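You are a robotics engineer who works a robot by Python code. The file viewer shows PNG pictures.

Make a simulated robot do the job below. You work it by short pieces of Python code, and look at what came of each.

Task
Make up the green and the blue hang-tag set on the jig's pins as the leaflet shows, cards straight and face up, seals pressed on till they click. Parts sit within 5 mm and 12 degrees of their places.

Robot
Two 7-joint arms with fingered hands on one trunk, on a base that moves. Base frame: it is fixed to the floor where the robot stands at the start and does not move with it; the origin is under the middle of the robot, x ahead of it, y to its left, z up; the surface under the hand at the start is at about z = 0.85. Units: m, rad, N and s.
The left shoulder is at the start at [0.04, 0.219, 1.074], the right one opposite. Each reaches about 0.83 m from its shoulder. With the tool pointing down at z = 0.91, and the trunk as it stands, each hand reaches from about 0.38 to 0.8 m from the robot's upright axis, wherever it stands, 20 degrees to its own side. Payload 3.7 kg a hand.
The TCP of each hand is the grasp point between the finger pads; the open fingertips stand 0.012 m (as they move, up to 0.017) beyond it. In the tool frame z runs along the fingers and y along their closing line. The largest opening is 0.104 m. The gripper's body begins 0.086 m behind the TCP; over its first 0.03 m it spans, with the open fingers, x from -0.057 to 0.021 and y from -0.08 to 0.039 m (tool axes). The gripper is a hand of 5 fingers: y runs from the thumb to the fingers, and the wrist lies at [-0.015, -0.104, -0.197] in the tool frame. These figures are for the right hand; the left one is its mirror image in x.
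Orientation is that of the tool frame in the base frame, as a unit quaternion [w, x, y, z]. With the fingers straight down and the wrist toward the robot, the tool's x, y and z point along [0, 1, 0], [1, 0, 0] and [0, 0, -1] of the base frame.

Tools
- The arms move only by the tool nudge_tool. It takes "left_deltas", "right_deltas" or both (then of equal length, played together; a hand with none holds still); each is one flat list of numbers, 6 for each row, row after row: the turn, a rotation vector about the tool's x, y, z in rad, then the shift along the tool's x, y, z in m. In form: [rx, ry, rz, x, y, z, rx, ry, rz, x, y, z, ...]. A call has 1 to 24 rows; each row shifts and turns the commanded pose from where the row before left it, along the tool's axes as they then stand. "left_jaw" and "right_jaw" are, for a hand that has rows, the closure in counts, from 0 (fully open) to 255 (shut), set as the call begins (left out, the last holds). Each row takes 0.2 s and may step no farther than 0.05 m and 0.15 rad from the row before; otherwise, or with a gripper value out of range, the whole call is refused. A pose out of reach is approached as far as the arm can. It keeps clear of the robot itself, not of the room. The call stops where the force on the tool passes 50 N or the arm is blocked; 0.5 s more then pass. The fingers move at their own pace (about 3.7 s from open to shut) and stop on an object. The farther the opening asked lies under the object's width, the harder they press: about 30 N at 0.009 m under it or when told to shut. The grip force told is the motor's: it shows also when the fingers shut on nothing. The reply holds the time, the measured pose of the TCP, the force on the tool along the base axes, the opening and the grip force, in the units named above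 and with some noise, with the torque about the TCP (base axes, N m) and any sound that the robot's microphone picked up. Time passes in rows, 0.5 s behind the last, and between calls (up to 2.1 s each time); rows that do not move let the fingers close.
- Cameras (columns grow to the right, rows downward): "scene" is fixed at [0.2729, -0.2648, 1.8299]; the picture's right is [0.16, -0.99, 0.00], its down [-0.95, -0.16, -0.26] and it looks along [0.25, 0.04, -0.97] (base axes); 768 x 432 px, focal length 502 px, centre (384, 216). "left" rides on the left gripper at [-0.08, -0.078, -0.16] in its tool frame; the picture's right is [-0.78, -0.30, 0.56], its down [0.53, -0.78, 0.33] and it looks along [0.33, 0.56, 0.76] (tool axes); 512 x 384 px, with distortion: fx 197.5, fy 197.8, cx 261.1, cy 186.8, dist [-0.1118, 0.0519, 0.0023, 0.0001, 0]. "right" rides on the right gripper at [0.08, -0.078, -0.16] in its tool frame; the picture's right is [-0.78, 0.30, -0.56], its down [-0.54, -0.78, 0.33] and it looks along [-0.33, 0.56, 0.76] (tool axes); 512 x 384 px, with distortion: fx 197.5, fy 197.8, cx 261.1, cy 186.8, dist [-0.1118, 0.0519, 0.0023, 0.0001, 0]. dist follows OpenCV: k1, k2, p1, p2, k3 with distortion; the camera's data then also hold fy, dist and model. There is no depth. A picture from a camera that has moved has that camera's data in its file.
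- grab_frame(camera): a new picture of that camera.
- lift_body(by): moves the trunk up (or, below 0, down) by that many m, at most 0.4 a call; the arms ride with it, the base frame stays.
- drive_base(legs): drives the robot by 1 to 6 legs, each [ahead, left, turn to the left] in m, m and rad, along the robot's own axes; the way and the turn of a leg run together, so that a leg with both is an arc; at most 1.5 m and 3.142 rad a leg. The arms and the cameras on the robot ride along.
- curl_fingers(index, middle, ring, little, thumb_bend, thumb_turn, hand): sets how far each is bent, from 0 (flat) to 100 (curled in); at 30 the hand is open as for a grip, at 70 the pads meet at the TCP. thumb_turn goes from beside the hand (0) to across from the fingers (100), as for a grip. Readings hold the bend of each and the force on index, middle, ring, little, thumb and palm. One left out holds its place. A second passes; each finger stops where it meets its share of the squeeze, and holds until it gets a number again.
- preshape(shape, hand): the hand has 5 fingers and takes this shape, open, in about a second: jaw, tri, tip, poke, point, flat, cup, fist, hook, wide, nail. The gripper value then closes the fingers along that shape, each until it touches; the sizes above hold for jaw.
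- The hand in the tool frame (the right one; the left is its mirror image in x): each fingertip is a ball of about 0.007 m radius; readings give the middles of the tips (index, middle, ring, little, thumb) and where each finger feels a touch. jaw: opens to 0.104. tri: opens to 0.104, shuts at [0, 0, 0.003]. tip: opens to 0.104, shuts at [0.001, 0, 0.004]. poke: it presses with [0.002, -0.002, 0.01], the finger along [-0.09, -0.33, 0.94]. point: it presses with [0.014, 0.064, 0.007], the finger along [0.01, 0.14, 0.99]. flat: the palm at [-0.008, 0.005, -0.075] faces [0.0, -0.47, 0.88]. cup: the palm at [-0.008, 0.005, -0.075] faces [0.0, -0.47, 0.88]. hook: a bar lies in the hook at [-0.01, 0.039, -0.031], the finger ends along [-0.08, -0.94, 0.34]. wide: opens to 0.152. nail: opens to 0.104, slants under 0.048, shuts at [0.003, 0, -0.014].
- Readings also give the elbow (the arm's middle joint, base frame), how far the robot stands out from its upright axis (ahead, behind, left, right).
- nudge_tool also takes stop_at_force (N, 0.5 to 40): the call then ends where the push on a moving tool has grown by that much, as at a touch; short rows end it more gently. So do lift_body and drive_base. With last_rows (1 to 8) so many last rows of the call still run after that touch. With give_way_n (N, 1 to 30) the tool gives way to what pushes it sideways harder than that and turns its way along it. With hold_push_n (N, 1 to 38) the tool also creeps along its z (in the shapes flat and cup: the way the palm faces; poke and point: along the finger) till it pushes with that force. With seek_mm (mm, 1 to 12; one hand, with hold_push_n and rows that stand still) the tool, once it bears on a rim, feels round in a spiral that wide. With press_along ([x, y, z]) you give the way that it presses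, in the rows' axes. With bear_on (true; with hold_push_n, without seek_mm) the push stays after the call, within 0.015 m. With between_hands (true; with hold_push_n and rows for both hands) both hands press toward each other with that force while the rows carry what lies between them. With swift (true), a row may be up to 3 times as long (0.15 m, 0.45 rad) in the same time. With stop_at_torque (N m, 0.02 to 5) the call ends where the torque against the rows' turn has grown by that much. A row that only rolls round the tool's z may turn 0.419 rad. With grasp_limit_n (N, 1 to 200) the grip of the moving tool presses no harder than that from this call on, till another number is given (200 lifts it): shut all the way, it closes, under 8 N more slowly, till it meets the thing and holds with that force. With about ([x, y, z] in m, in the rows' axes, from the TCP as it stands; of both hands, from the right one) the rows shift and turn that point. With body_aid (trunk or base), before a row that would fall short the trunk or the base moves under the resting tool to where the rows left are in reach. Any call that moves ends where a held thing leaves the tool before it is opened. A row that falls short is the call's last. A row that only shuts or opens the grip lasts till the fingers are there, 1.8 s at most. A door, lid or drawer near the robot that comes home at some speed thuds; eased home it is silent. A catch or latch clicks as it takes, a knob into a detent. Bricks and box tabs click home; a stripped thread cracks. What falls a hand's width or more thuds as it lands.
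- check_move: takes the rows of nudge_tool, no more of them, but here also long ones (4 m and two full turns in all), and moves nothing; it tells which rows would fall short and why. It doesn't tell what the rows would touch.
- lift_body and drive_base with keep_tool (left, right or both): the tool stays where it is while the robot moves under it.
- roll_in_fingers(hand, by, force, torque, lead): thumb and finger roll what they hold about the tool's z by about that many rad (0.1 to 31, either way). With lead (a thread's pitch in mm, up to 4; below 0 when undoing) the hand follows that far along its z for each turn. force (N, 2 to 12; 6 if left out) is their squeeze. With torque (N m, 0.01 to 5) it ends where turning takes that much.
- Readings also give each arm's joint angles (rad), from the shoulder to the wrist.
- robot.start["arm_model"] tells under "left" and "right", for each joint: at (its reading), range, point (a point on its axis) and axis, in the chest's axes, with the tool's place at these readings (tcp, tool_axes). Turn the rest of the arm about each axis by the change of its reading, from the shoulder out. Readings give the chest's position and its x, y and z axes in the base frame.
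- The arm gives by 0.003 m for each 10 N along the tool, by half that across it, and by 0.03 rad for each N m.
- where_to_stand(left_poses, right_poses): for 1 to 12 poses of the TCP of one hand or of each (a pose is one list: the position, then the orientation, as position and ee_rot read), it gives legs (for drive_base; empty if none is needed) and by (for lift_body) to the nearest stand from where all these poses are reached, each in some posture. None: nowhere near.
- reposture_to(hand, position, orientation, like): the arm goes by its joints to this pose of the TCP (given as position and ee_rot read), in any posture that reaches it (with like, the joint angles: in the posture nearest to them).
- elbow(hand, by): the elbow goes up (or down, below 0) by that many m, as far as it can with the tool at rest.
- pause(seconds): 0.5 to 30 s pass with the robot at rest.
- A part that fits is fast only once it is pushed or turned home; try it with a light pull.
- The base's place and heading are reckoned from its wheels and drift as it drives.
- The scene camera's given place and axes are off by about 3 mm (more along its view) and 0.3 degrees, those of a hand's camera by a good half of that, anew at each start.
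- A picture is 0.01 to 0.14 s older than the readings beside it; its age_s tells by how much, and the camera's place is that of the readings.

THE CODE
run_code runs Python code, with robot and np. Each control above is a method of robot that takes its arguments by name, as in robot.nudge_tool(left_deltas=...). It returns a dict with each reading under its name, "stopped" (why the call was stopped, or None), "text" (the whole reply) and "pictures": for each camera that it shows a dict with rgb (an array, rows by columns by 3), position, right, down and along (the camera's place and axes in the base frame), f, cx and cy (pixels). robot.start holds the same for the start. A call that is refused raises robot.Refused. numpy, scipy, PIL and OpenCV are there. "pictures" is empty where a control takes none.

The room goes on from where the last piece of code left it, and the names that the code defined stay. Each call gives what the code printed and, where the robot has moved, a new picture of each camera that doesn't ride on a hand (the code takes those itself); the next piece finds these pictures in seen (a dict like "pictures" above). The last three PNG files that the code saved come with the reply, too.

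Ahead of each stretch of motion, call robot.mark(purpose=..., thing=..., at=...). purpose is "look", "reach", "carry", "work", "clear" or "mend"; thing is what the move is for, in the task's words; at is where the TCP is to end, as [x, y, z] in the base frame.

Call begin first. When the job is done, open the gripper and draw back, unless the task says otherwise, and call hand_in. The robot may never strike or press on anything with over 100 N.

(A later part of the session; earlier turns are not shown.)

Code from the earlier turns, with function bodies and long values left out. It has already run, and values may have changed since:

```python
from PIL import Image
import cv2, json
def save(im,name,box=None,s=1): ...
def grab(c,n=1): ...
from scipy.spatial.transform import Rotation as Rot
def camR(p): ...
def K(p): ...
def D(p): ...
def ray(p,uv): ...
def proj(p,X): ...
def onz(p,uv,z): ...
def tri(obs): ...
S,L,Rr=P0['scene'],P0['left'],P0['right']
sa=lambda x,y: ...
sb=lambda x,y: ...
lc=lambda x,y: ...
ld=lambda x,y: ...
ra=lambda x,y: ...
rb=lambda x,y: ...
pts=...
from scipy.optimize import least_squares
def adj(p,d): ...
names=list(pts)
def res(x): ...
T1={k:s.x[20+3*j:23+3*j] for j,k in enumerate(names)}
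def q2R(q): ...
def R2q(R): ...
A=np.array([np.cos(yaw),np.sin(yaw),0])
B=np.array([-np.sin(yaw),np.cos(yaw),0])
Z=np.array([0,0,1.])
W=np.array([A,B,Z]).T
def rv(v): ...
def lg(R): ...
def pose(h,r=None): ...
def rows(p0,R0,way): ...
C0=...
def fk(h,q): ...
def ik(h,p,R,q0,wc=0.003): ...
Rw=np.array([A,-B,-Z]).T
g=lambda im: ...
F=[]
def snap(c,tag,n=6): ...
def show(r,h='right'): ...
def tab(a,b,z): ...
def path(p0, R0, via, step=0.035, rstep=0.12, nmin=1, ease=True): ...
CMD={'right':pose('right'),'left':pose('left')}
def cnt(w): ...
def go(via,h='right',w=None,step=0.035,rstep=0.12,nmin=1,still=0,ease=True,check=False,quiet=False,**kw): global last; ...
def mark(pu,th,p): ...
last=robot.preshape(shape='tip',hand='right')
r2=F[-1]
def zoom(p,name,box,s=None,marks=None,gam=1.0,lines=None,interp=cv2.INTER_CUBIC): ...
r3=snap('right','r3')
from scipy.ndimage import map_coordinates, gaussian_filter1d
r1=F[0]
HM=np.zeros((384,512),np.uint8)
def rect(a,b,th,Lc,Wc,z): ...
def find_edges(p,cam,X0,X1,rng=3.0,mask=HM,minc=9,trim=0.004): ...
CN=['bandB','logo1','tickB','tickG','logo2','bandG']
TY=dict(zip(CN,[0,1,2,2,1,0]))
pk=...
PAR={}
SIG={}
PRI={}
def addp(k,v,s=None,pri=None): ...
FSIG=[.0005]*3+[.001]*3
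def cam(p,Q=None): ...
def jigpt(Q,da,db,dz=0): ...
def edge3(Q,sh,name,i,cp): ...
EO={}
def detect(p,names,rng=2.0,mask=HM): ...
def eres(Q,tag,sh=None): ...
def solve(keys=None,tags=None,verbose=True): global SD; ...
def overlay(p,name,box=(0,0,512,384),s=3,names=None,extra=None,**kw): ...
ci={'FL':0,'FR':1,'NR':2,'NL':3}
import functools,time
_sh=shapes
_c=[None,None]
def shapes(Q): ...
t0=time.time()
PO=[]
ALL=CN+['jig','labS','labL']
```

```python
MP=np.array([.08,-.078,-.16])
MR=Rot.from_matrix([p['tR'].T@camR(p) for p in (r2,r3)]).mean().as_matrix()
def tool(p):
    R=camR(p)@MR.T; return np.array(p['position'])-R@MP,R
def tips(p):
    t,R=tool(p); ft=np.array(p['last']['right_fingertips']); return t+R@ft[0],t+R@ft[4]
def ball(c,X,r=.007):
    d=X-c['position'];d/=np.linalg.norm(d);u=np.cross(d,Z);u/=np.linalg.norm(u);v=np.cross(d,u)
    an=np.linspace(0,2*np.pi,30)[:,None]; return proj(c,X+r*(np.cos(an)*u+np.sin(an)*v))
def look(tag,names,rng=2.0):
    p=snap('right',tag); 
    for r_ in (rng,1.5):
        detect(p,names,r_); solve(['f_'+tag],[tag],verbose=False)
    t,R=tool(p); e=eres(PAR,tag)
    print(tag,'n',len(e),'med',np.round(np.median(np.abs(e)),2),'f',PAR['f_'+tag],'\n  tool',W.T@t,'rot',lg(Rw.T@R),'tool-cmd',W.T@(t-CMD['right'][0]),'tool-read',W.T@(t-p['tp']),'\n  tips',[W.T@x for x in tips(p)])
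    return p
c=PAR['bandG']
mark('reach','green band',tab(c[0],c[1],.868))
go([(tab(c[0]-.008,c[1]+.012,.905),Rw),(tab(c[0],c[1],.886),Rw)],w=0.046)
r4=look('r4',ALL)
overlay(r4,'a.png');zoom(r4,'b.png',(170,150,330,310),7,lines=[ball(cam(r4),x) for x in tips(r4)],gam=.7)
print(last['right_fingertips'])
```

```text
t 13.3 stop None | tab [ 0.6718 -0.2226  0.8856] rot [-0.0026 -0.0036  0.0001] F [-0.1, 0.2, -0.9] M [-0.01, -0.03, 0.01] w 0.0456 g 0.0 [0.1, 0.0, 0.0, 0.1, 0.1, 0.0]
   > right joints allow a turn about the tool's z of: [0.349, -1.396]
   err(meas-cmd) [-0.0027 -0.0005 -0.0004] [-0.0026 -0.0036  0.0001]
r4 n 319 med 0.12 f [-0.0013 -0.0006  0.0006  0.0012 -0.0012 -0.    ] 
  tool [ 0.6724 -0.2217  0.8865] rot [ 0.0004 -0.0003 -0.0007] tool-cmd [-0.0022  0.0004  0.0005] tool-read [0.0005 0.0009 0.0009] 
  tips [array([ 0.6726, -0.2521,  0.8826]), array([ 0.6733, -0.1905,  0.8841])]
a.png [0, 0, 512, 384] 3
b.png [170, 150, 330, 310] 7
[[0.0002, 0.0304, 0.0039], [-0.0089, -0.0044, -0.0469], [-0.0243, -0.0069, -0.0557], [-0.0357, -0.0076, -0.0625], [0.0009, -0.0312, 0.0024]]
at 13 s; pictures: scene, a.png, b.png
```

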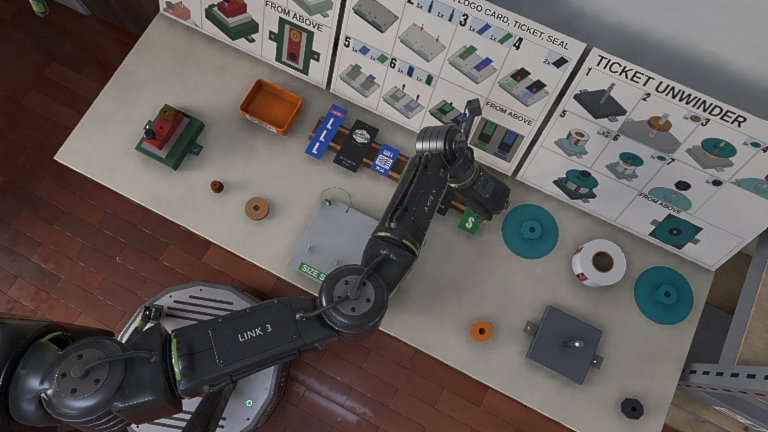

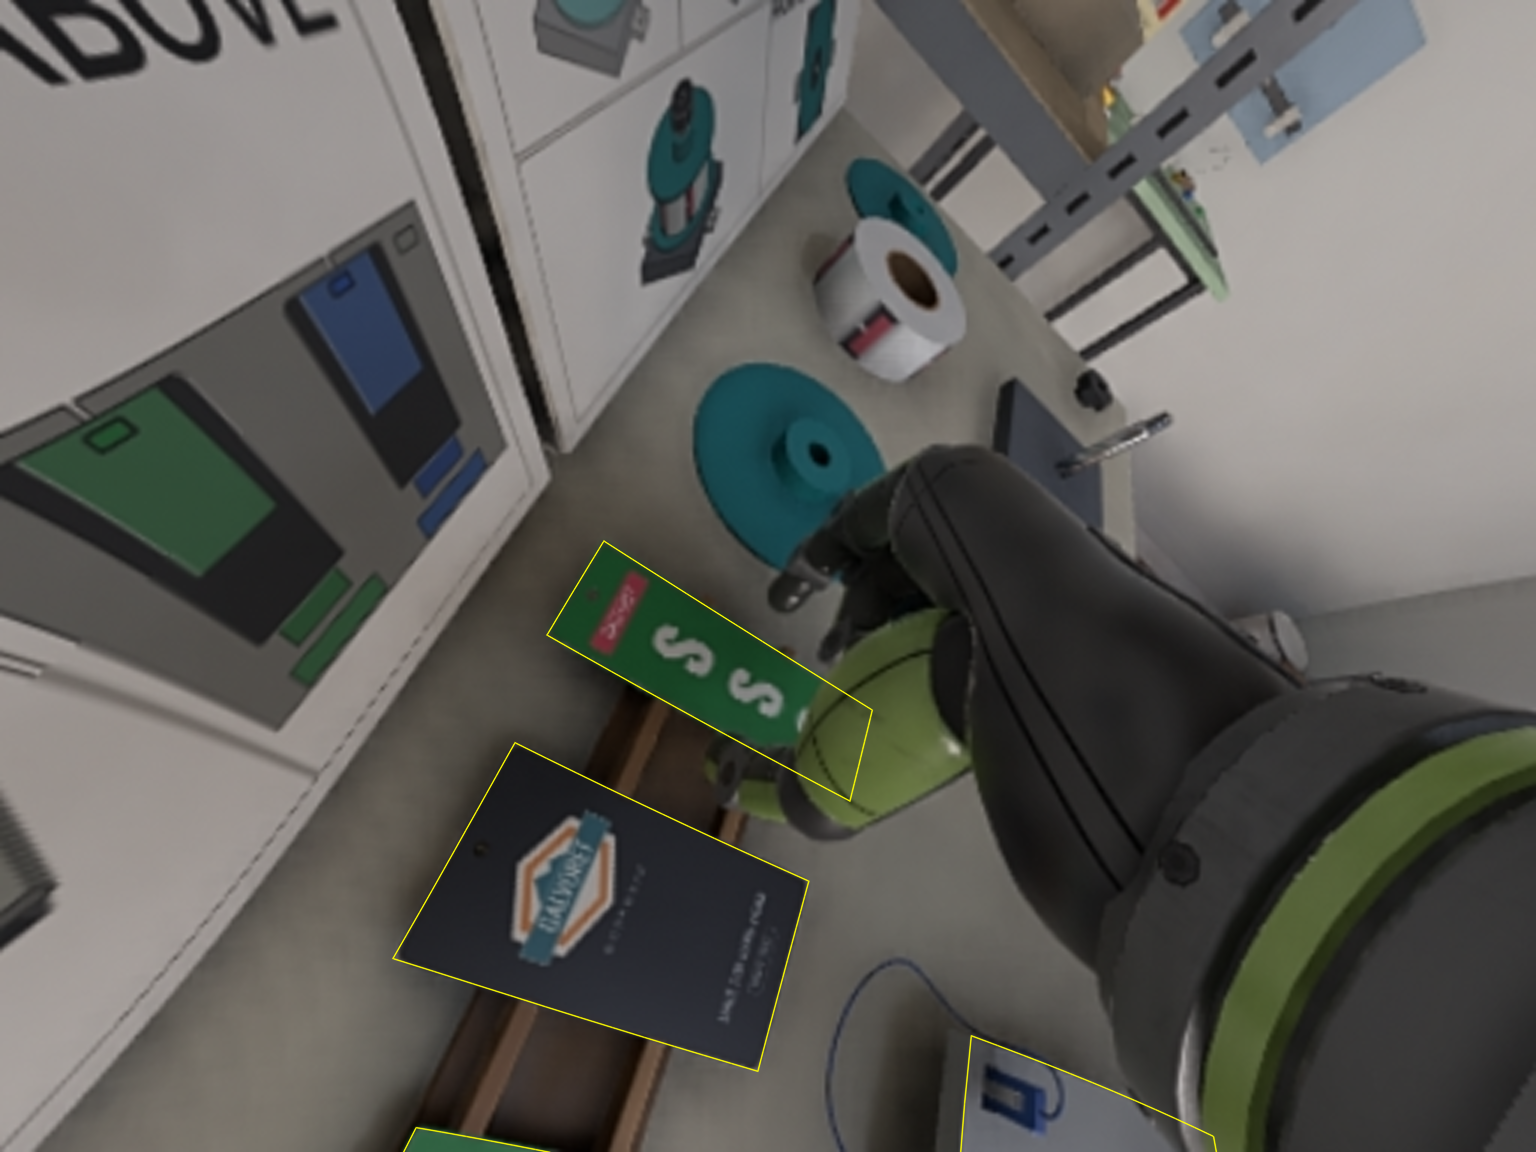

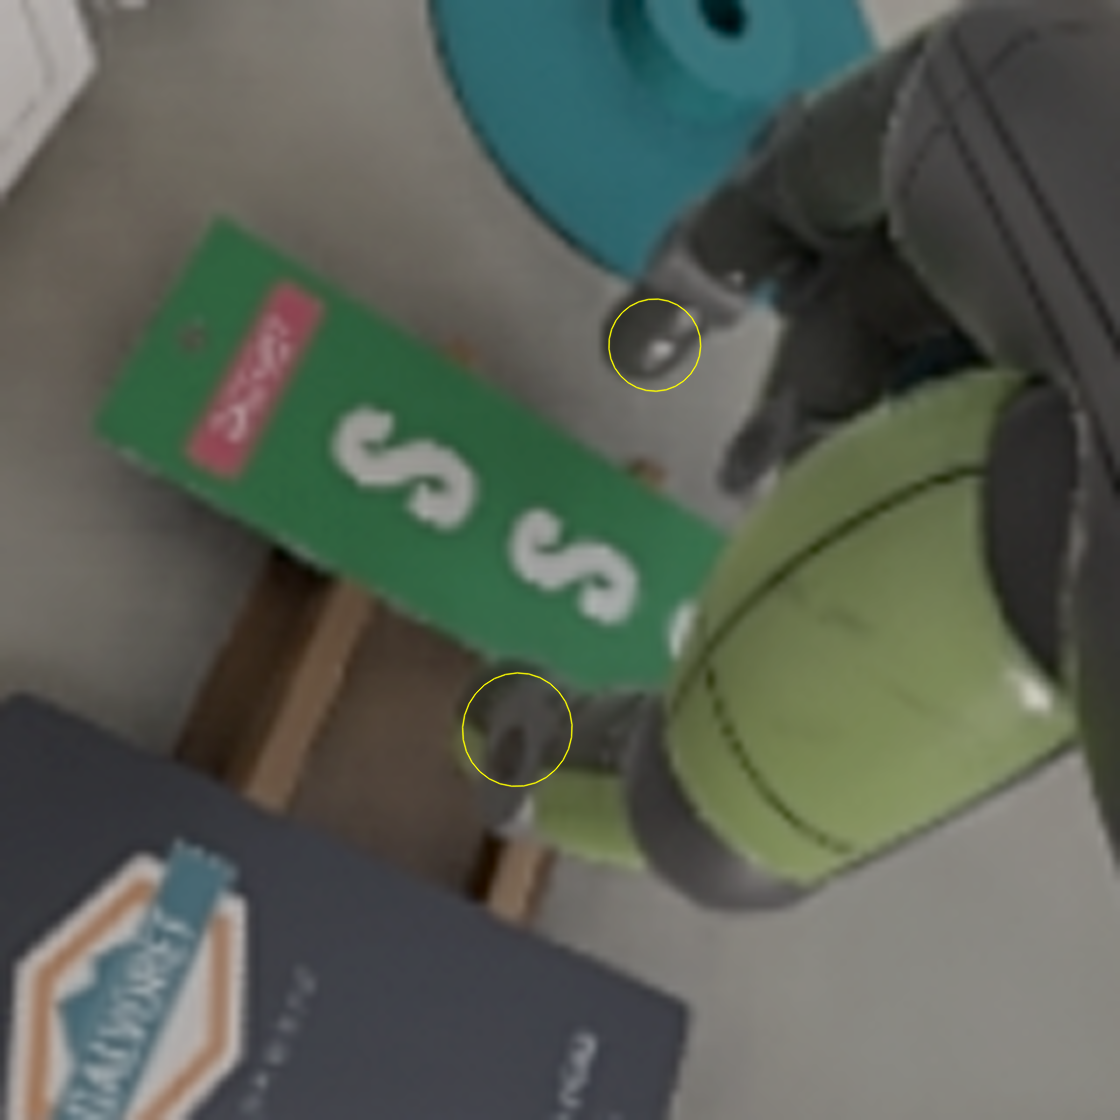

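```python
solve()
for k in PAR: print(k,PAR[k],SD[k])
for p in (Rr,r1,r2,r3,r4):
    c_=cam(p)
    if 'tp' in p: print(p['tag'],'cam in read-tool',p['tR'].T@(c_['position']-p['tp']),'cam in given-tool',tool(p)[1].T@(c_['position']-tool(p)[0]))
for p in (r1,r2,r3,r4):
    l=p['last']; x,R,J=fk('right',l['right_joint angles']); Rc=np.array(l['chest axes']).T
    print(p['tag'],'fk-read',W.T@(np.array(l['chest position'])+Rc@x-p['tp']),'tool-read',W.T@(tool(p)[0]-p['tp']),l['chest position'])
ls=[]
for p,n,bx in ((r4,'a.png',(160,210,280,384)),(r3,'b.png',(60,180,220,330))):
    c_=cam(p); zoom(p,n,bx,7,gam=.6)
zoom(r4,'c.png',(300,330,380,384),14,gam=.8)
```

```text
{'S': (612, 0.13), 'L': (481, 0.1), 'R': (475, 0.13), 'r1': (229, 0.13), 'r2': (717, 0.1), 'r3': (689, 0.09), 'r4': (319, 0.1)}
bandB [ 0.6757  0.1251 -0.0037] [0.0008 0.0008 0.0025]
logo1 [ 0.6754  0.0551 -0.0036] [0.0007 0.0007 0.0024]
tickB [ 0.6751 -0.0118 -0.0032] [0.0007 0.0007 0.0027]
tickG [ 0.6748 -0.0737 -0.0026] [0.0007 0.0006 0.0033]
logo2 [ 0.6746 -0.1447 -0.0038] [0.0006 0.0006 0.0022]
bandG [ 0.6736 -0.2214 -0.0043] [0.0007 0.0007 0.0028]
dim0 [0.1237 0.0373] [0.0004 0.0002]
dim1 [0.1077 0.054 ] [0.0003 0.0002]
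dim2 [0.062  0.0382] [0.0002 0.0001]
zc [0.8661] [0.0014]
zj [0.8811] [0.0015]
tc [0.0005] [0.0002]
eb [0.0305] [0.0363]
jig [ 0.4711 -0.0439 -0.0035  0.1561  0.2   ] [0.0005 0.0005 0.0022 0.0004 0.0005]
lab [-0.0667  0.048   0.016   0.0598] [0.0002 0.0001 0.0002 0.0003]
m_right [ 0.0017  0.0006  0.0004  0.     -0.0007  0.0002] [0.001  0.0008 0.0011 0.0016 0.0015 0.0015]
m_left [-0.0007 -0.0001  0.001   0.0005 -0.0008  0.0018] [0.0012 0.0012 0.0012 0.0021 0.0021 0.0019]
m_scene [ 0.0011  0.0012  0.0006  0.0001  0.0033 -0.0016] [0.0021 0.0021 0.0031 0.0022 0.0022 0.0019]
i_right [ 0.001   0.0225 -0.1416] [0.0016 0.2852 0.2862]
i_left [ 0.0008 -0.014   0.0155] [0.0021 0.3384 0.3131]
i_scene [ 0.     -0.0145 -0.0066] [0.0027 0.2977 0.2977]
odo [-0.0034 -0.0036 -0.0023] [0.001  0.001  0.0015]
f_S [ 0.  0.  0.  0.  0. -0.] [0. 0. 0. 0. 0. 0.]
f_L [-0.0001 -0.      0.0001  0.0001 -0.0001  0.0002] [0.0005 0.0005 0.0005 0.001  0.001  0.001 ]
f_R [ 0.      0.0001 -0.     -0.     -0.     -0.0001] [0.0005 0.0005 0.0005 0.0009 0.0009 0.0009]
f_r1 [-0.0001  0.0001  0.0003 -0.0001 -0.0001 -0.    ] [0.0005 0.0005 0.0005 0.0009 0.0009 0.0009]
f_r2 [ 0.0004 -0.0004 -0.0005  0.0003  0.0004  0.0001] [0.0004 0.0004 0.0003 0.0008 0.0008 0.0007]
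f_r3 [ 0.0005  0.0005  0.     -0.0007  0.0002  0.    ] [0.0003 0.0003 0.0003 0.0008 0.0009 0.0007]
f_r4 [-0.0006 -0.0002  0.0003  0.0005 -0.0005  0.    ] [0.0004 0.0004 0.0004 0.0009 0.0009 0.0009]
r1 cam in read-tool [ 0.0787 -0.0754 -0.1605] cam in given-tool [ 0.0782 -0.0777 -0.1602]
r2 cam in read-tool [ 0.0803 -0.0778 -0.1608] cam in given-tool [ 0.0784 -0.0776 -0.1613]
r3 cam in read-tool [ 0.0794 -0.0778 -0.1611] cam in given-tool [ 0.0776 -0.078  -0.1605]
r4 cam in read-tool [ 0.0786 -0.0781 -0.1614] cam in given-tool [ 0.0787 -0.0776 -0.16  ]
r1 fk-read [-0.0015  0.0015  0.0012] tool-read [0.0014 0.0007 0.    ] [0.1307, 0.2777, 1.194]
r2 fk-read [-0.001   0.002   0.0017] tool-read [ 0.0016  0.0011 -0.0005] [0.1311, 0.2777, 1.1941]
r3 fk-read [-0.003   0.0012  0.0036] tool-read [ 0.0017 -0.0002  0.0006] [0.1293, 0.2777, 1.1952]
r4 fk-read [-0.0009  0.0006  0.003 ] tool-read [0.0005 0.0009 0.0009] [0.1313, 0.2759, 1.1929]
a.png [160, 210, 280, 384] 7
b.png [60, 180, 220, 330] 7
c.png [300, 330, 380, 384] 14
at 13 s; pictures: a.png, b.png, c.png
```

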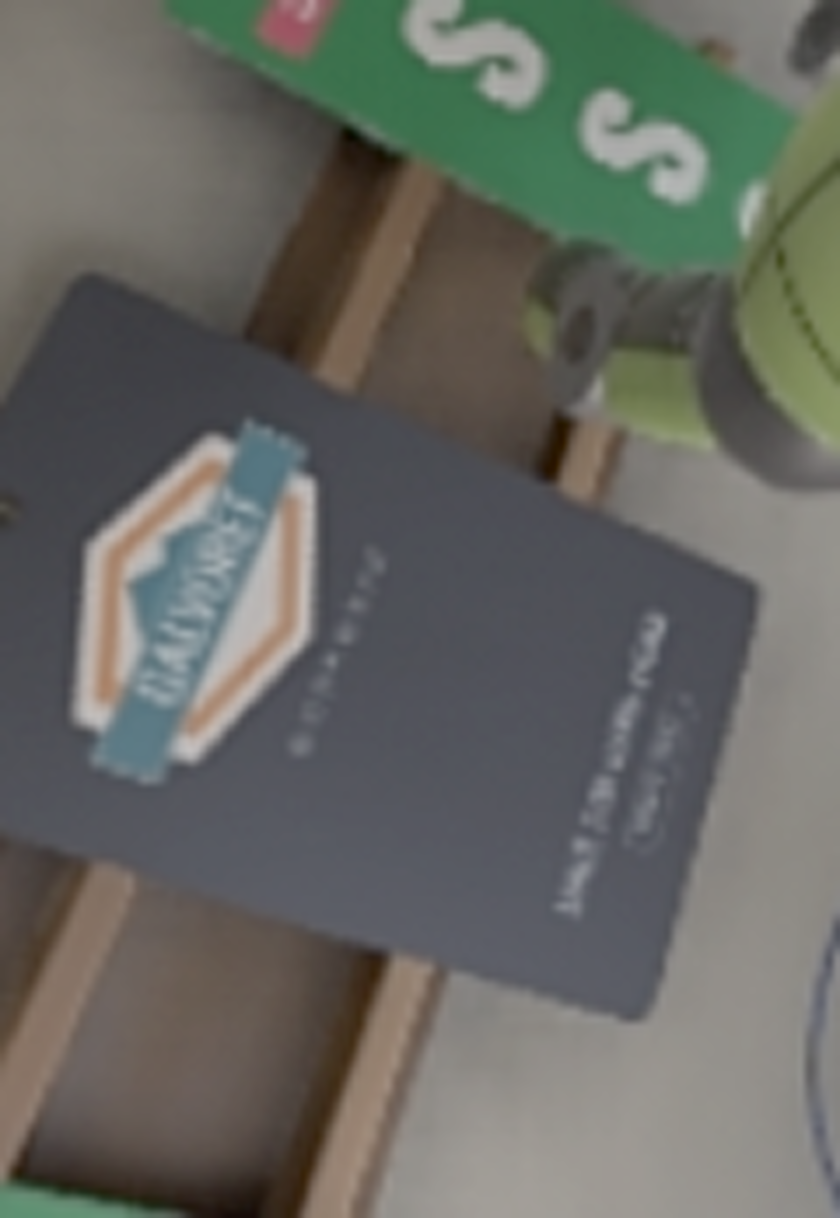

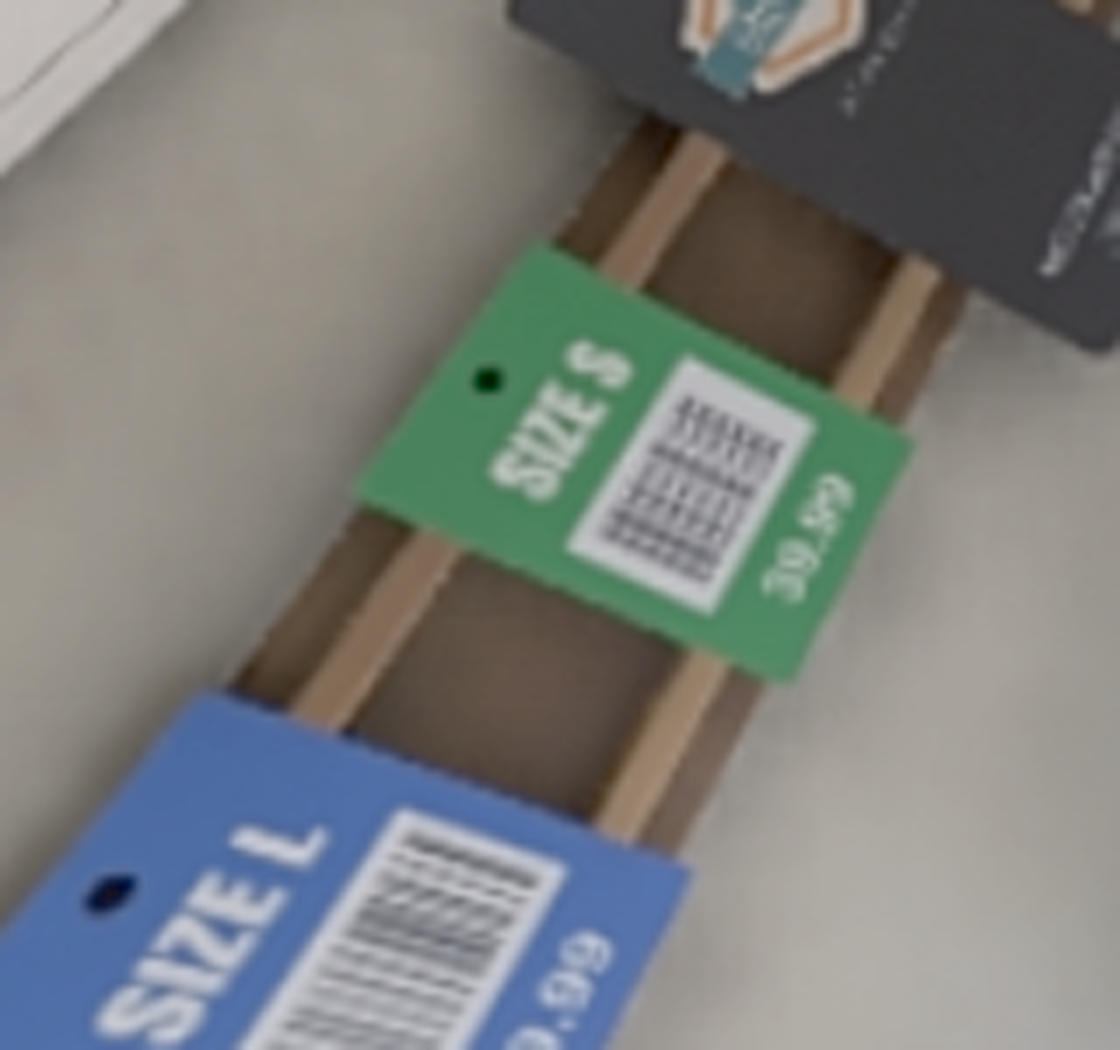

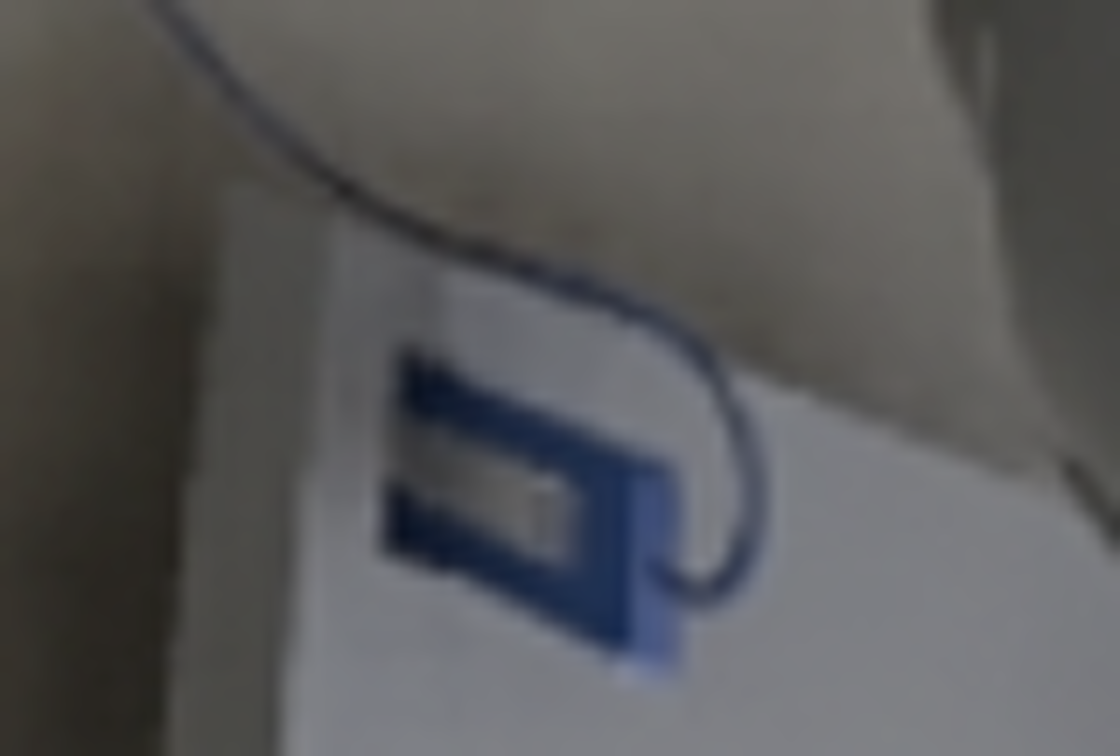

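```python
def injig(X): 
    j=PAR['jig']; return W.T@(rv(-j[2]*Z)@(X-jigpt(PAR,0,0)))
zj=PAR['zj'][0]
print(injig(onz(cam(r2),(150+780/14,225+269/14),zj+.001)))
def pinview(p,s_,half=12,sc=20,gam=.8):
    c_=cam(p); X=[jigpt(PAR,.066,s_*.048,h) for h in (0,.005,.010,.015)]; u=proj(c_,X)
    m=u[1].astype(int); bx=[m[0]-half,m[1]-half,m[0]+half,m[1]+half]
    if bx[3]>384: bx[1]-=bx[3]-384;bx[3]=384
    return np.vstack([zoom(p,None,bx,sc,gam=gam),zoom(p,None,bx,sc,marks=u,gam=gam)])
Image.fromarray(np.hstack([pinview(r2,1),pinview(r3,1),pinview(r2,-1)])).save('a.png')
Image.fromarray(np.hstack([pinview(L,1),pinview(Rr,1),pinview(Rr,-1)])).save('b.png')
print('table',tri([(cam(r3),np.array([521,289])/3),(cam(r4),np.array([551,481])/3),(cam(r2),np.array([708,244])/3)]))
```

```text
[0.0667 0.048  0.001 ]
table (array([ 0.648 , -0.4709,  0.8606]), [[0.2, 0.4], [1.1, -0.5], [-0.6, -0.3]])
at 13 s; pictures: a.png, b.png
```

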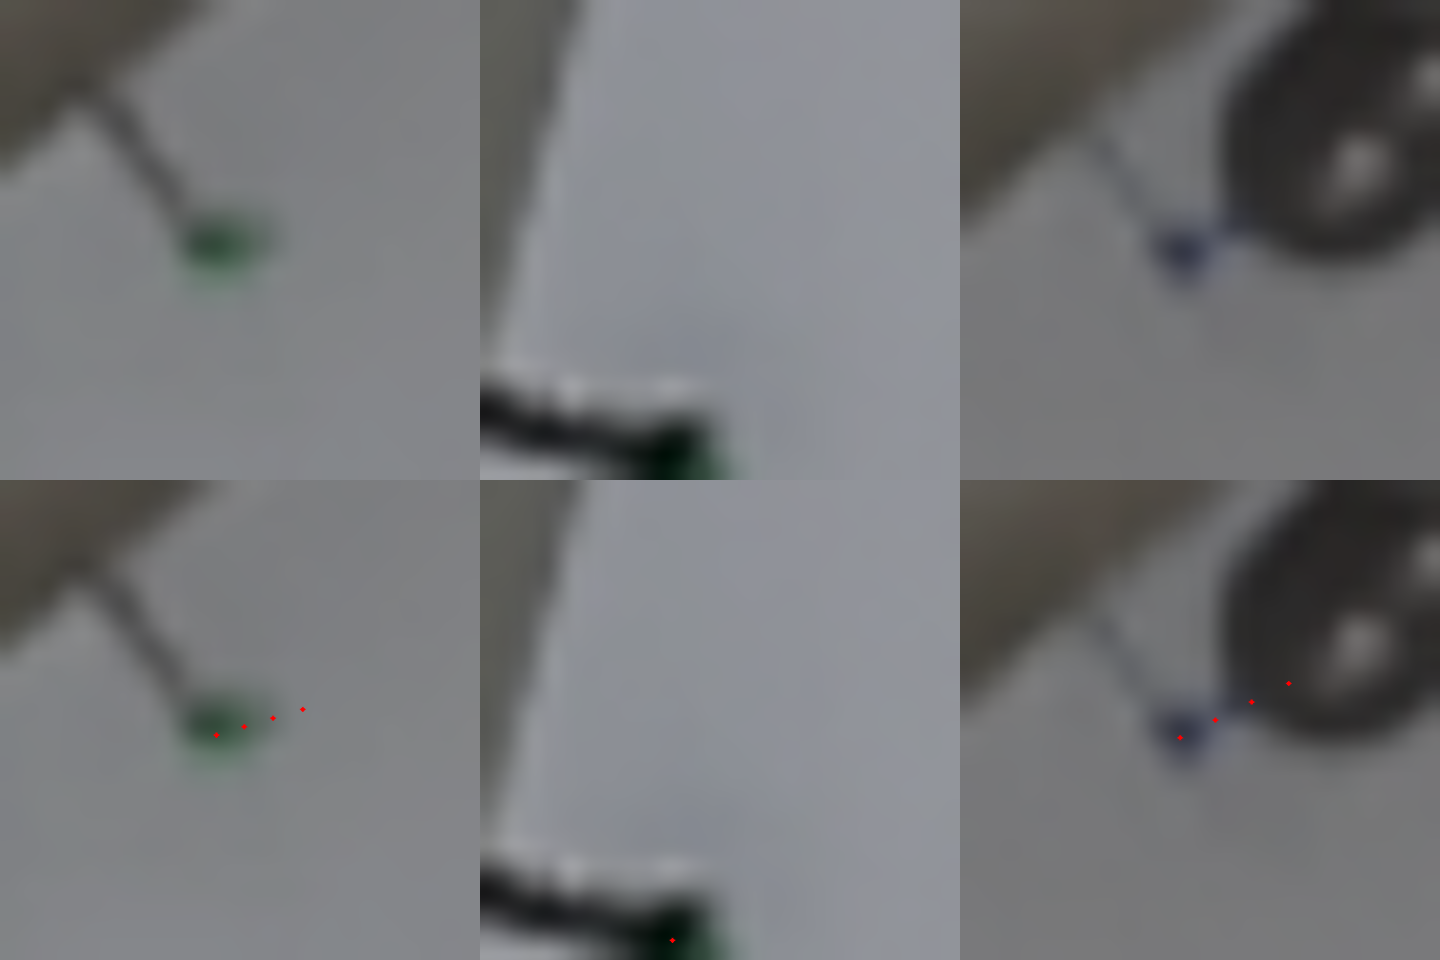

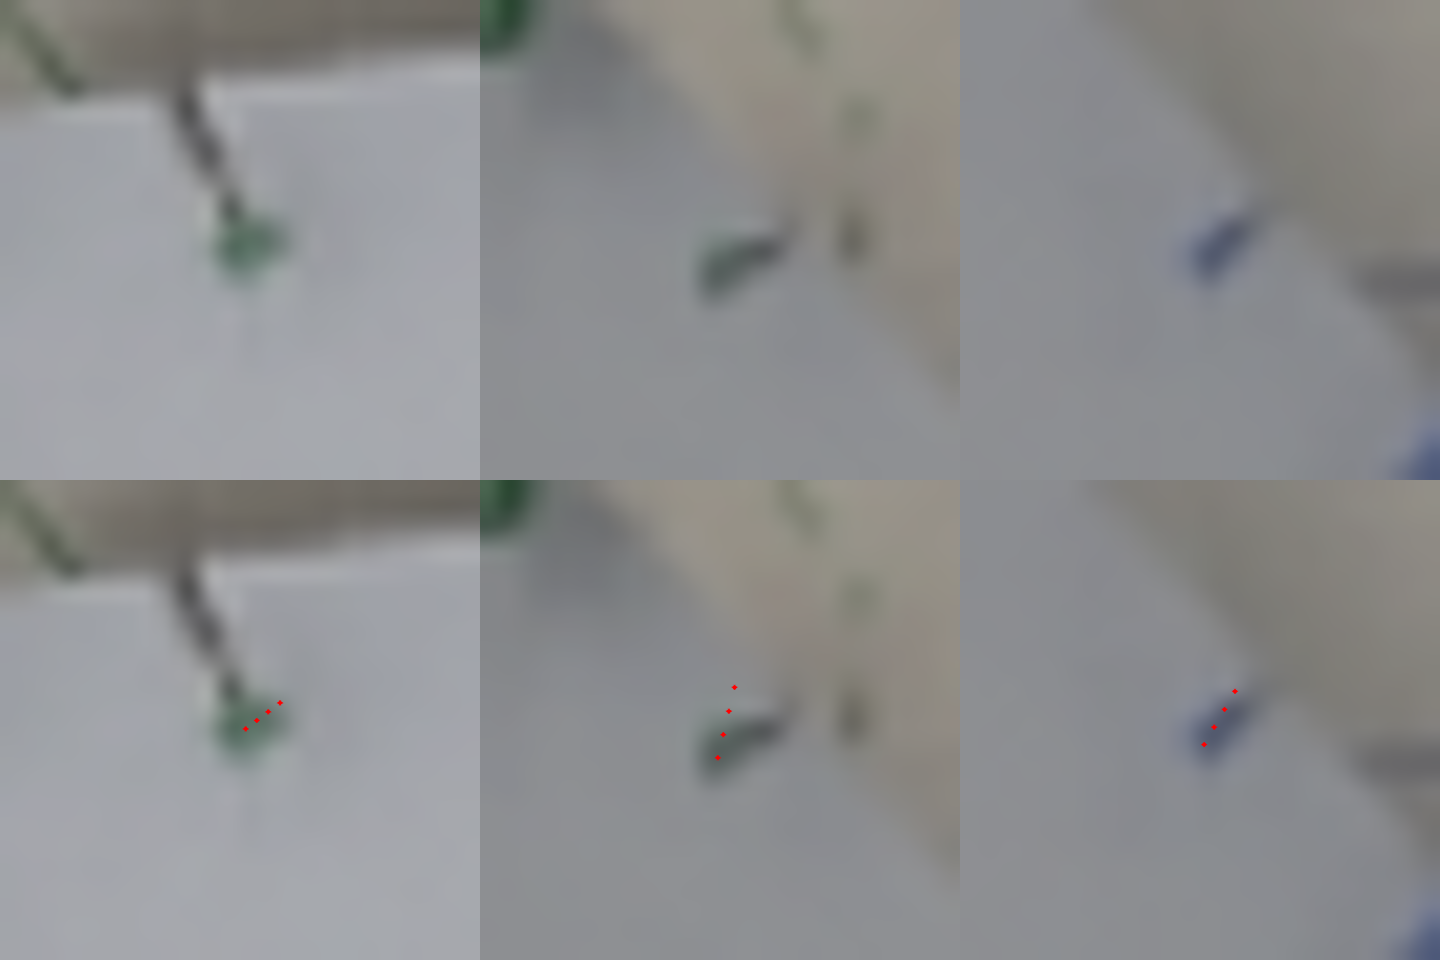

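```python
def tool(p):
    c_=cam(p); m=PAR['m_right']; MRc=MR@rv(m[3:]); MPc=MP+MR@m[:3]
    R=camR(c_)@MRc.T; return c_['position']-R@MPc,R
def off(p): return tool(p)[0]-p.get('cmd',CMD['right'])[0]
c=PAR['bandG']; o=off(r4); print(W.T@o)
tgt=tab(c[0]-.0005,c[1]-.0004,PAR['zc'][0]+.0029)
go([(tgt-o,rv(c[2]*Z)@Rw)],step=.005,stop_at_force=4)
r5=look('r5',ALL); r5['cmd']=CMD['right']
zoom(r5,'b.png',(170,150,330,310),7,lines=[ball(cam(r5),x) for x in tips(r5)],gam=.7);print(W.T@tgt)
```

```text
[-0.0016  0.0002 -0.0001]
t 14.8 stop None | tab [ 0.6727 -0.22    0.8695] rot [-0.0026 -0.0036  0.0103] F [-0.1, 0.2, 0.1] M [0.05, -0.01, 0.0] w 0.0456 g 0.0 [0.0, 0.0, 0.0, 0.1, 0.0, 0.0]
   > right joints allow a turn about the tool's z of: [0.349, -1.396]
   err(meas-cmd) [-0.002   0.0021  0.0004] [-0.0026 -0.0036  0.006 ]
r5 n 298 med 0.1 f [ 0.0002  0.0004  0.0004  0.0004 -0.0002 -0.0009] 
  tool [ 0.6732 -0.2206  0.8703] rot [-0.0009 -0.0006  0.0088] tool-cmd [-0.0015  0.0014  0.0012] tool-read [ 0.0005 -0.0006  0.0008] 
  tips [array([ 0.6731, -0.251 ,  0.8664]), array([ 0.6744, -0.1894,  0.8679])]
b.png [170, 150, 330, 310] 7
[ 0.6731 -0.2218  0.869 ]
at 15 s; pictures: scene, b.png
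```

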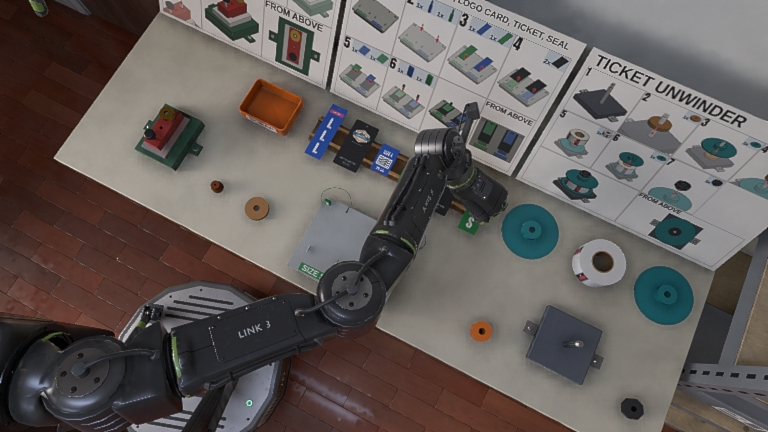

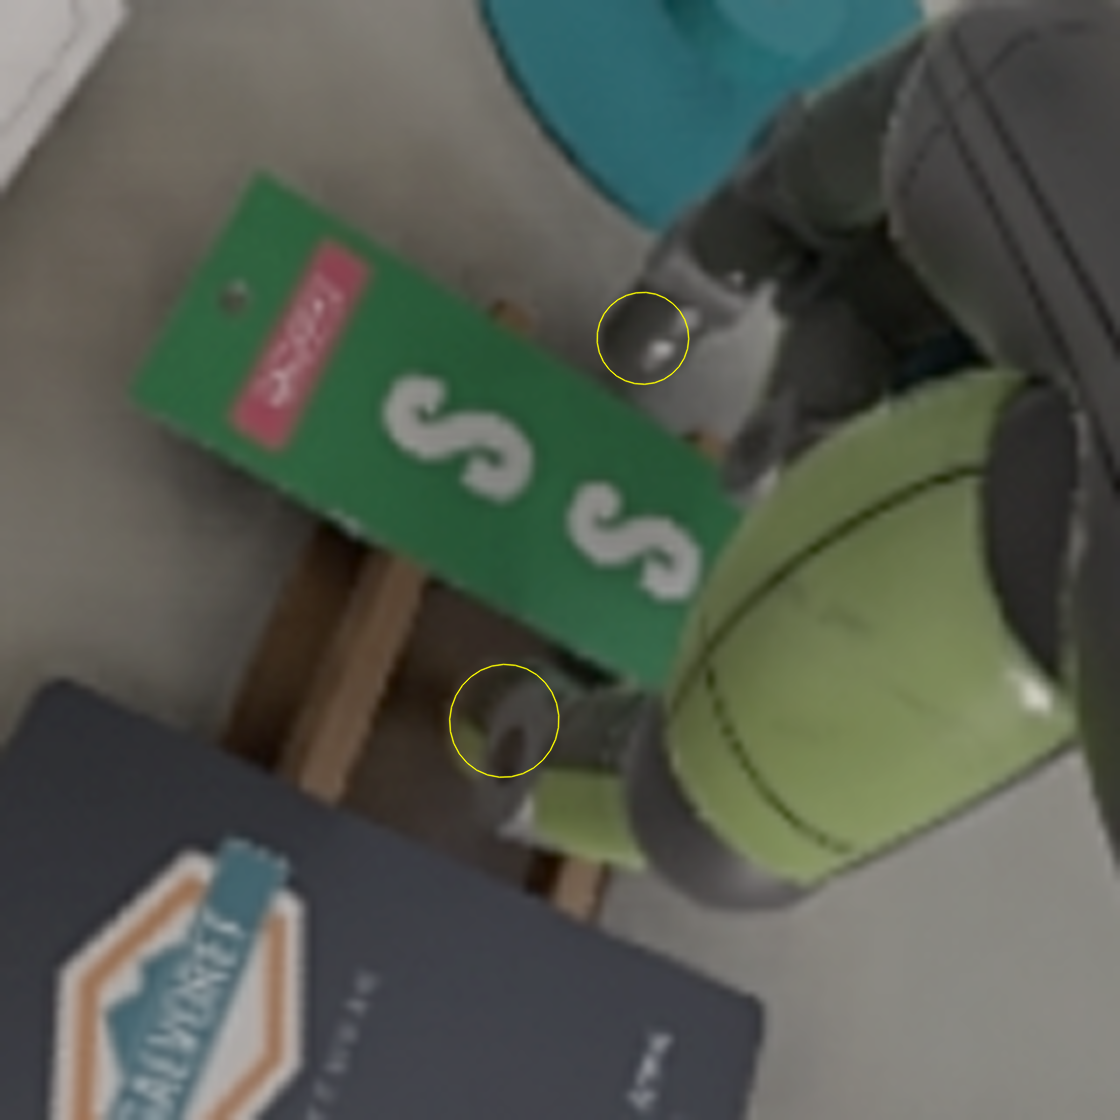

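```python
go([(CMD['right'][0]+tab(0,-.001,-.0012),CMD['right'][1])],w=0,still=4,grasp_limit_n=4)
print(last['text'])
r6=look('r6',['logo2','jig','tickG']); r6['cmd']=CMD['right']
overlay(r6,'b.png',(170,150,330,310),7,extra=[ball(cam(r6),x) for x in tips(r6)],gam=.7);
```

```text
t 16.2 stop None | tab [ 0.673  -0.2215  0.8704] rot [-0.0026 -0.0036  0.0103] F [0.0, 0.3, 1.7] M [-0.01, 0.02, 0.0] w 0.0337 g 4.1 [3.4, 0.1, 0.1, 0.0, 3.8, 0.1]
   > right_mean force: [0.09, -0.07, 0.61]
   > right_touch: [[0.0004, 0.0178, 0.004], -, -, -, [0.0002, -0.0193, 0.0053]]
   > right joints allow a turn about the tool's z of: [0.349, -1.396]
   err(meas-cmd) [-0.0018  0.0016  0.0025] [-0.0026 -0.0036  0.006 ]
t: 16.2
left_position: [0.7038, 0.2746, 1.224]
left_ee_rot: [-0.001, 0.706, 0.708, 0.0]
left_ft_force: [-0.6, 0.1, 0.1]
left_mean force: [0.04, -0.09, -0.13]
left_moment: [0.01, -0.02, -0.02]
left_width: 0.1034
left_gripper_force: 0.0
left_shape: jaw
left_bend: [30.0, 30.0, 30.0, 30.0, 30.0, 97.0]
left_finger forces: [0.1, 0.0, 0.0, 0.0, 0.0, 0.0]
left_fingertips: [[-0.0059, 0.0577, 0.0028], [0.0112, 0.0593, 0.0042], [0.028, 0.0602, 0.0004], [0.0427, 0.0565, -0.0187], [0.0002, -0.0594, 0.0014]]
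left_joint angles: [1.958, 0.155, -1.391, 1.187, -1.859, 1.6, -2.136]
left_elbow: [0.4607, 0.5315, 1.3142]
right_position: [0.5745, -0.4146, 0.8704]
right_ee_rot: [0.001, 0.987, -0.158, -0.002]
right_ft_force: [0.0, 0.3, 1.7]
right_mean force: [0.09, -0.07, 0.61]
right_moment: [-0.01, 0.02, 0.0]
right_width: 0.0337
right_gripper_force: 4.1
right_shape: tip
right_bend: [57.0, 97.0, 98.0, 99.0, 57.0, 100.0]
right_finger forces: [3.4, 0.1, 0.1, 0.0, 3.8, 0.1]
right_fingertips: [[0.0015, 0.023, 0.0046], [-0.0088, -0.0036, -0.053], [-0.0249, -0.0068, -0.06], [-0.0358, -0.0076, -0.0659], [-0.0001, -0.025, 0.0029]]
right_touch: [[0.0004, 0.0178, 0.004], -, -, -, [0.0002, -0.0193, 0.0053]]
right_joint angles: [1.203, 1.096, -1.407, 0.831, 0.901, -1.41, 1.745]
right_elbow: [0.3228, -0.2108, 1.1396]
right joints allow a turn about the tool's z of: [0.349, -1.396]
trunk travel left (down, up): [-0.432, 0.04]
robot x, y, heading: [0.1277, 0.2802, 0.007]
stands out: [0.652, 0.322, 0.317, 0.745]
chest position: [0.1314, 0.2781, 1.1928]
chest axes: [[1.0, 0.0015, -0.0025], [-0.0015, 1.0, 0.0021], [0.0025, -0.0021, 1.0]]
r6 n 214 med 0.09 f [ 0.0006  0.0008  0.     -0.0001  0.0002 -0.0009] 
  tool [ 0.6735 -0.2217  0.87  ] rot [-0.0012  0.0007  0.0092] tool-cmd [-0.0013  0.0013  0.0022] tool-read [ 0.0005 -0.0002 -0.0004] 
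  tips [array([ 0.6748, -0.2447,  0.8655]), array([ 0.6736, -0.1967,  0.8671])]
b.png [170, 150, 330, 310] 7
at 16 s; pictures: scene, b.png
```

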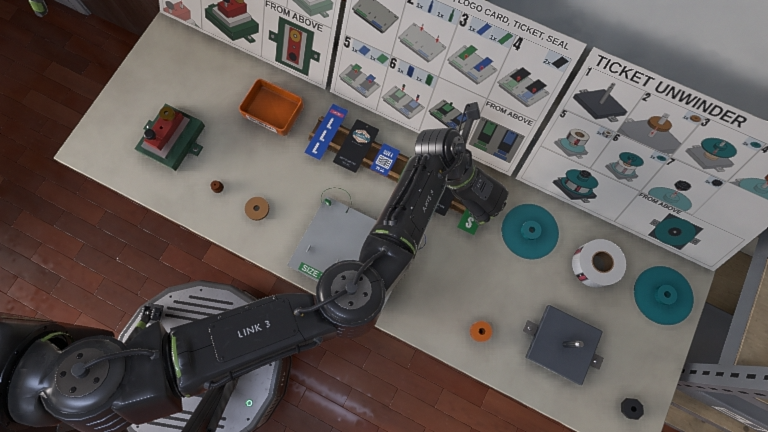

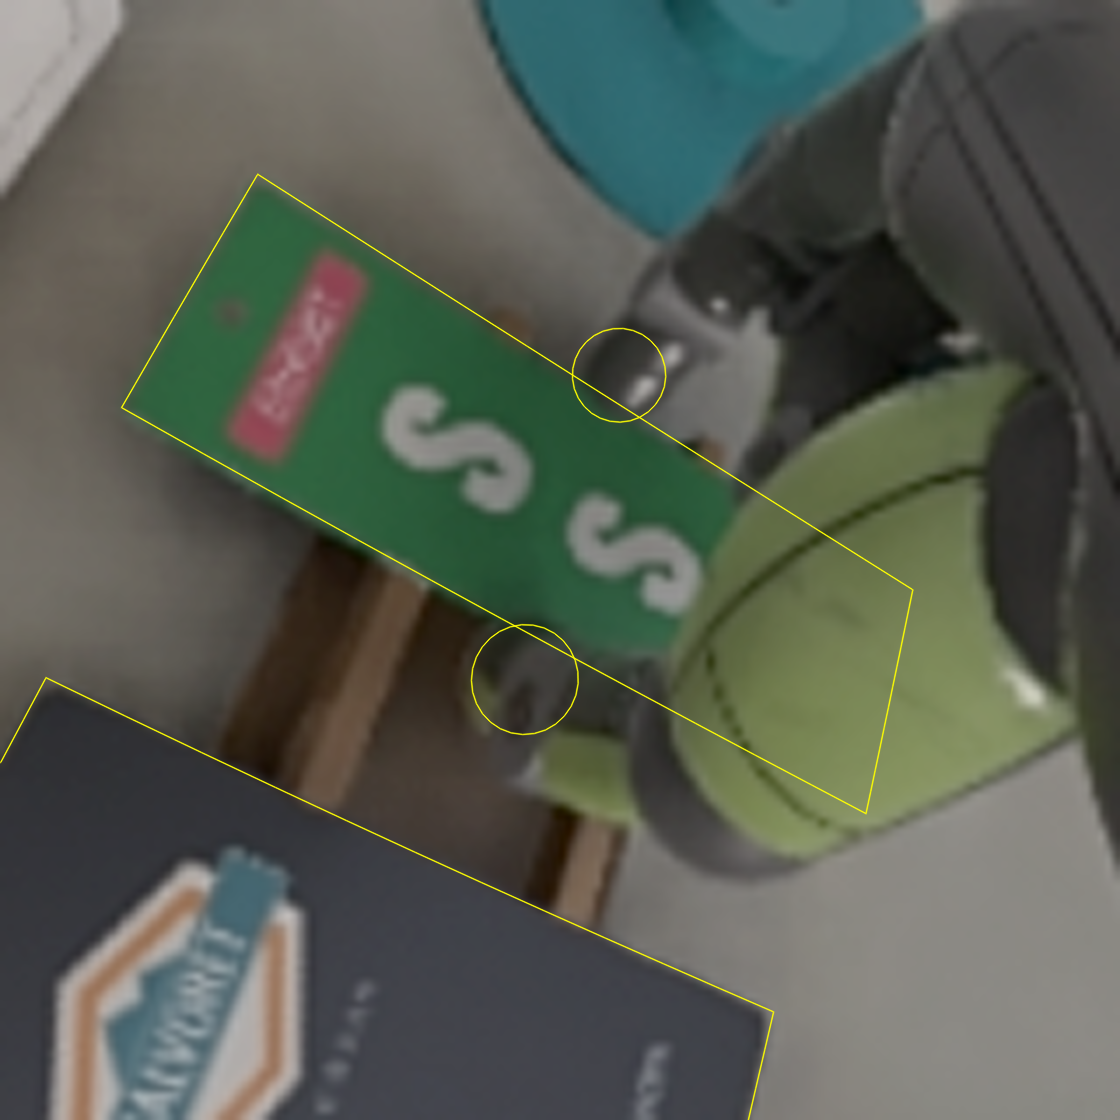

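```python
def holecent(p,uv,rad=4.0):
    im=p['rgb'].astype(float); uv=np.array(uv,float)
    for it in range(3):
        yy,xx=np.mgrid[int(uv[1])-9:int(uv[1])+10,int(uv[0])-9:int(uv[0])+10]
        d=np.hypot(xx+.5-uv[0],yy+.5-uv[1]); px=im[yy,xx]
        bg=np.median(px[(d>rad)&(d<rad+1.5)],0); w=np.linalg.norm(px-bg,axis=2)*(d<=rad)
        w=np.clip(w-.2*w.max(),0,.5*w.max()); uv=np.array([(w*(xx+.5)).sum(),(w*(yy+.5)).sum()])/w.sum()
    return uv
for p,n in ((r5,'bandG'),(r4,'bandG'),(r2,'logo1'),(r4,'logo2'),(r3,'tickG'),(r3,'tickB')):
    c=PAR[n];Lc=PAR['dim%d'%TY[n]][0]; c0=tab(c[0],c[1],PAR['zc'][0])
    u=holecent(p,proj(cam(p),c0+rv(c[2]*Z)@A*(Lc/2-.007))[0],5 if n=='tickB' else 4)
    d=W.T@rv(-c[2]*Z)@(onz(cam(p),u,c0[2]-.0002)-c0); print(n,d,Lc/2-d[0])
def pin(s_,h=0): return jigpt(PAR,.0662,s_*.048,h)
mark('carry','green band',pin(1,.012)-.055*A)
p_=CMD['right'][0]
go([(p_+.016*Z,Rw),(p_+tab(-.02,.025,.045),Rw)],step=.015)
print(last['right_touch'])
r7=look('r7',['logo2','jig','tickG','tickB']); r7['cmd']=CMD['right']
Image.fromarray(np.hstack([zoom(p,None,(180,160,290,290),7,gam=.7) for p in (r6,r7)])).save('a.png')
```

```text
bandG [ 0.0561 -0.0007 -0.0002] 0.005759686809582006
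bandG [ 0.0562 -0.0003 -0.0002] 0.005656070962743939
logo1 [ 0.0482  0.     -0.0002] 0.005703740985941272
logo2 [ 0.0483  0.0002 -0.0002] 0.005622627809867144
tickG [ 0.0252 -0.     -0.0002] 0.005845974669826358
tickB [ 0.0251  0.     -0.0002] 0.005867158007053518
t 17.2 stop stopped in row 4 (right hand): the held thing left the tool; the commanded pose is now the measured one | tab [ 0.6692 -0.2189  0.8967] rot [-0.0026 -0.0036  0.0001] F [-0.8, -0.6, -0.9] M [0.0, -0.01, -0.01] w 0.0169 g 0.1 [0.0, 0.0, 0.1, 0.0, 0.1, 0.1]
   > right joints allow a turn about the tool's z of: [0.349, -2.094]
   > stopped in row 4 (right hand): the held thing left the tool; the commanded pose is now the measured one
   err(meas-cmd) [0. 0. 0.] [0. 0. 0.]
Traceback (most recent call last):
  File "code21", line 18, in <module>
    print(last['right_touch'])
          ~~~~^^^^^^^^^^^^^^^
KeyError: 'right_touch'
at 17 s; pictures: scene
```

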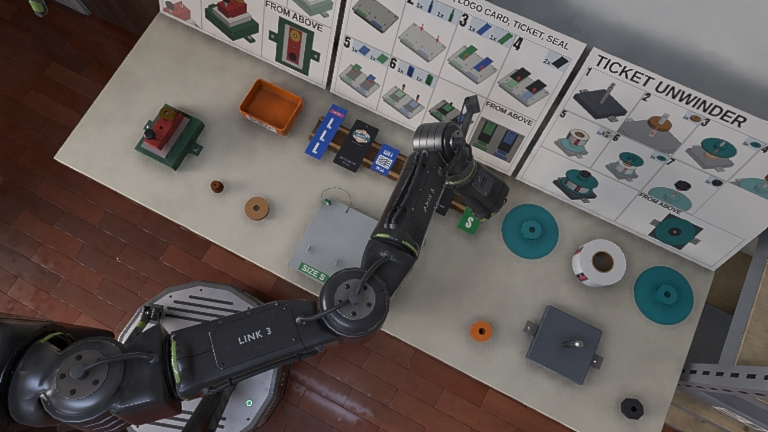

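```python
r7=look('r7',['logo2','jig','tickG','tickB']); r7['cmd']=CMD['right']
overlay(r7,'b.png',(150,150,330,330),6,extra=[ball(cam(r7),x) for x in tips(r7)],gam=.7);
print(last['right_fingertips'])
zoom(seen['scene'],'a.png',(420,130,540,250),8,gam=.6);
```

```text
r7 n 271 med 0.1 f [ 0.0003  0.0001 -0.     -0.0002  0.0002 -0.    ] 
  tool [ 0.6711 -0.2179  0.8965] rot [ 0.0004 -0.0018 -0.0002] tool-cmd [ 0.0019  0.001  -0.0002] tool-read [ 0.0019  0.001  -0.0002] 
  tips [array([ 0.6725, -0.2333,  0.8925]), array([ 0.6715, -0.2011,  0.8935])]
b.png [150, 150, 330, 330] 6
[[0.0014, 0.0154, 0.004], [-0.0097, -0.004, -0.0482], [-0.025, -0.0068, -0.0553], [-0.0375, -0.0097, -0.0623], [0.0004, -0.0168, 0.003]]
a.png [420, 130, 540, 250] 8
at 18 s; pictures: b.png, a.png
```

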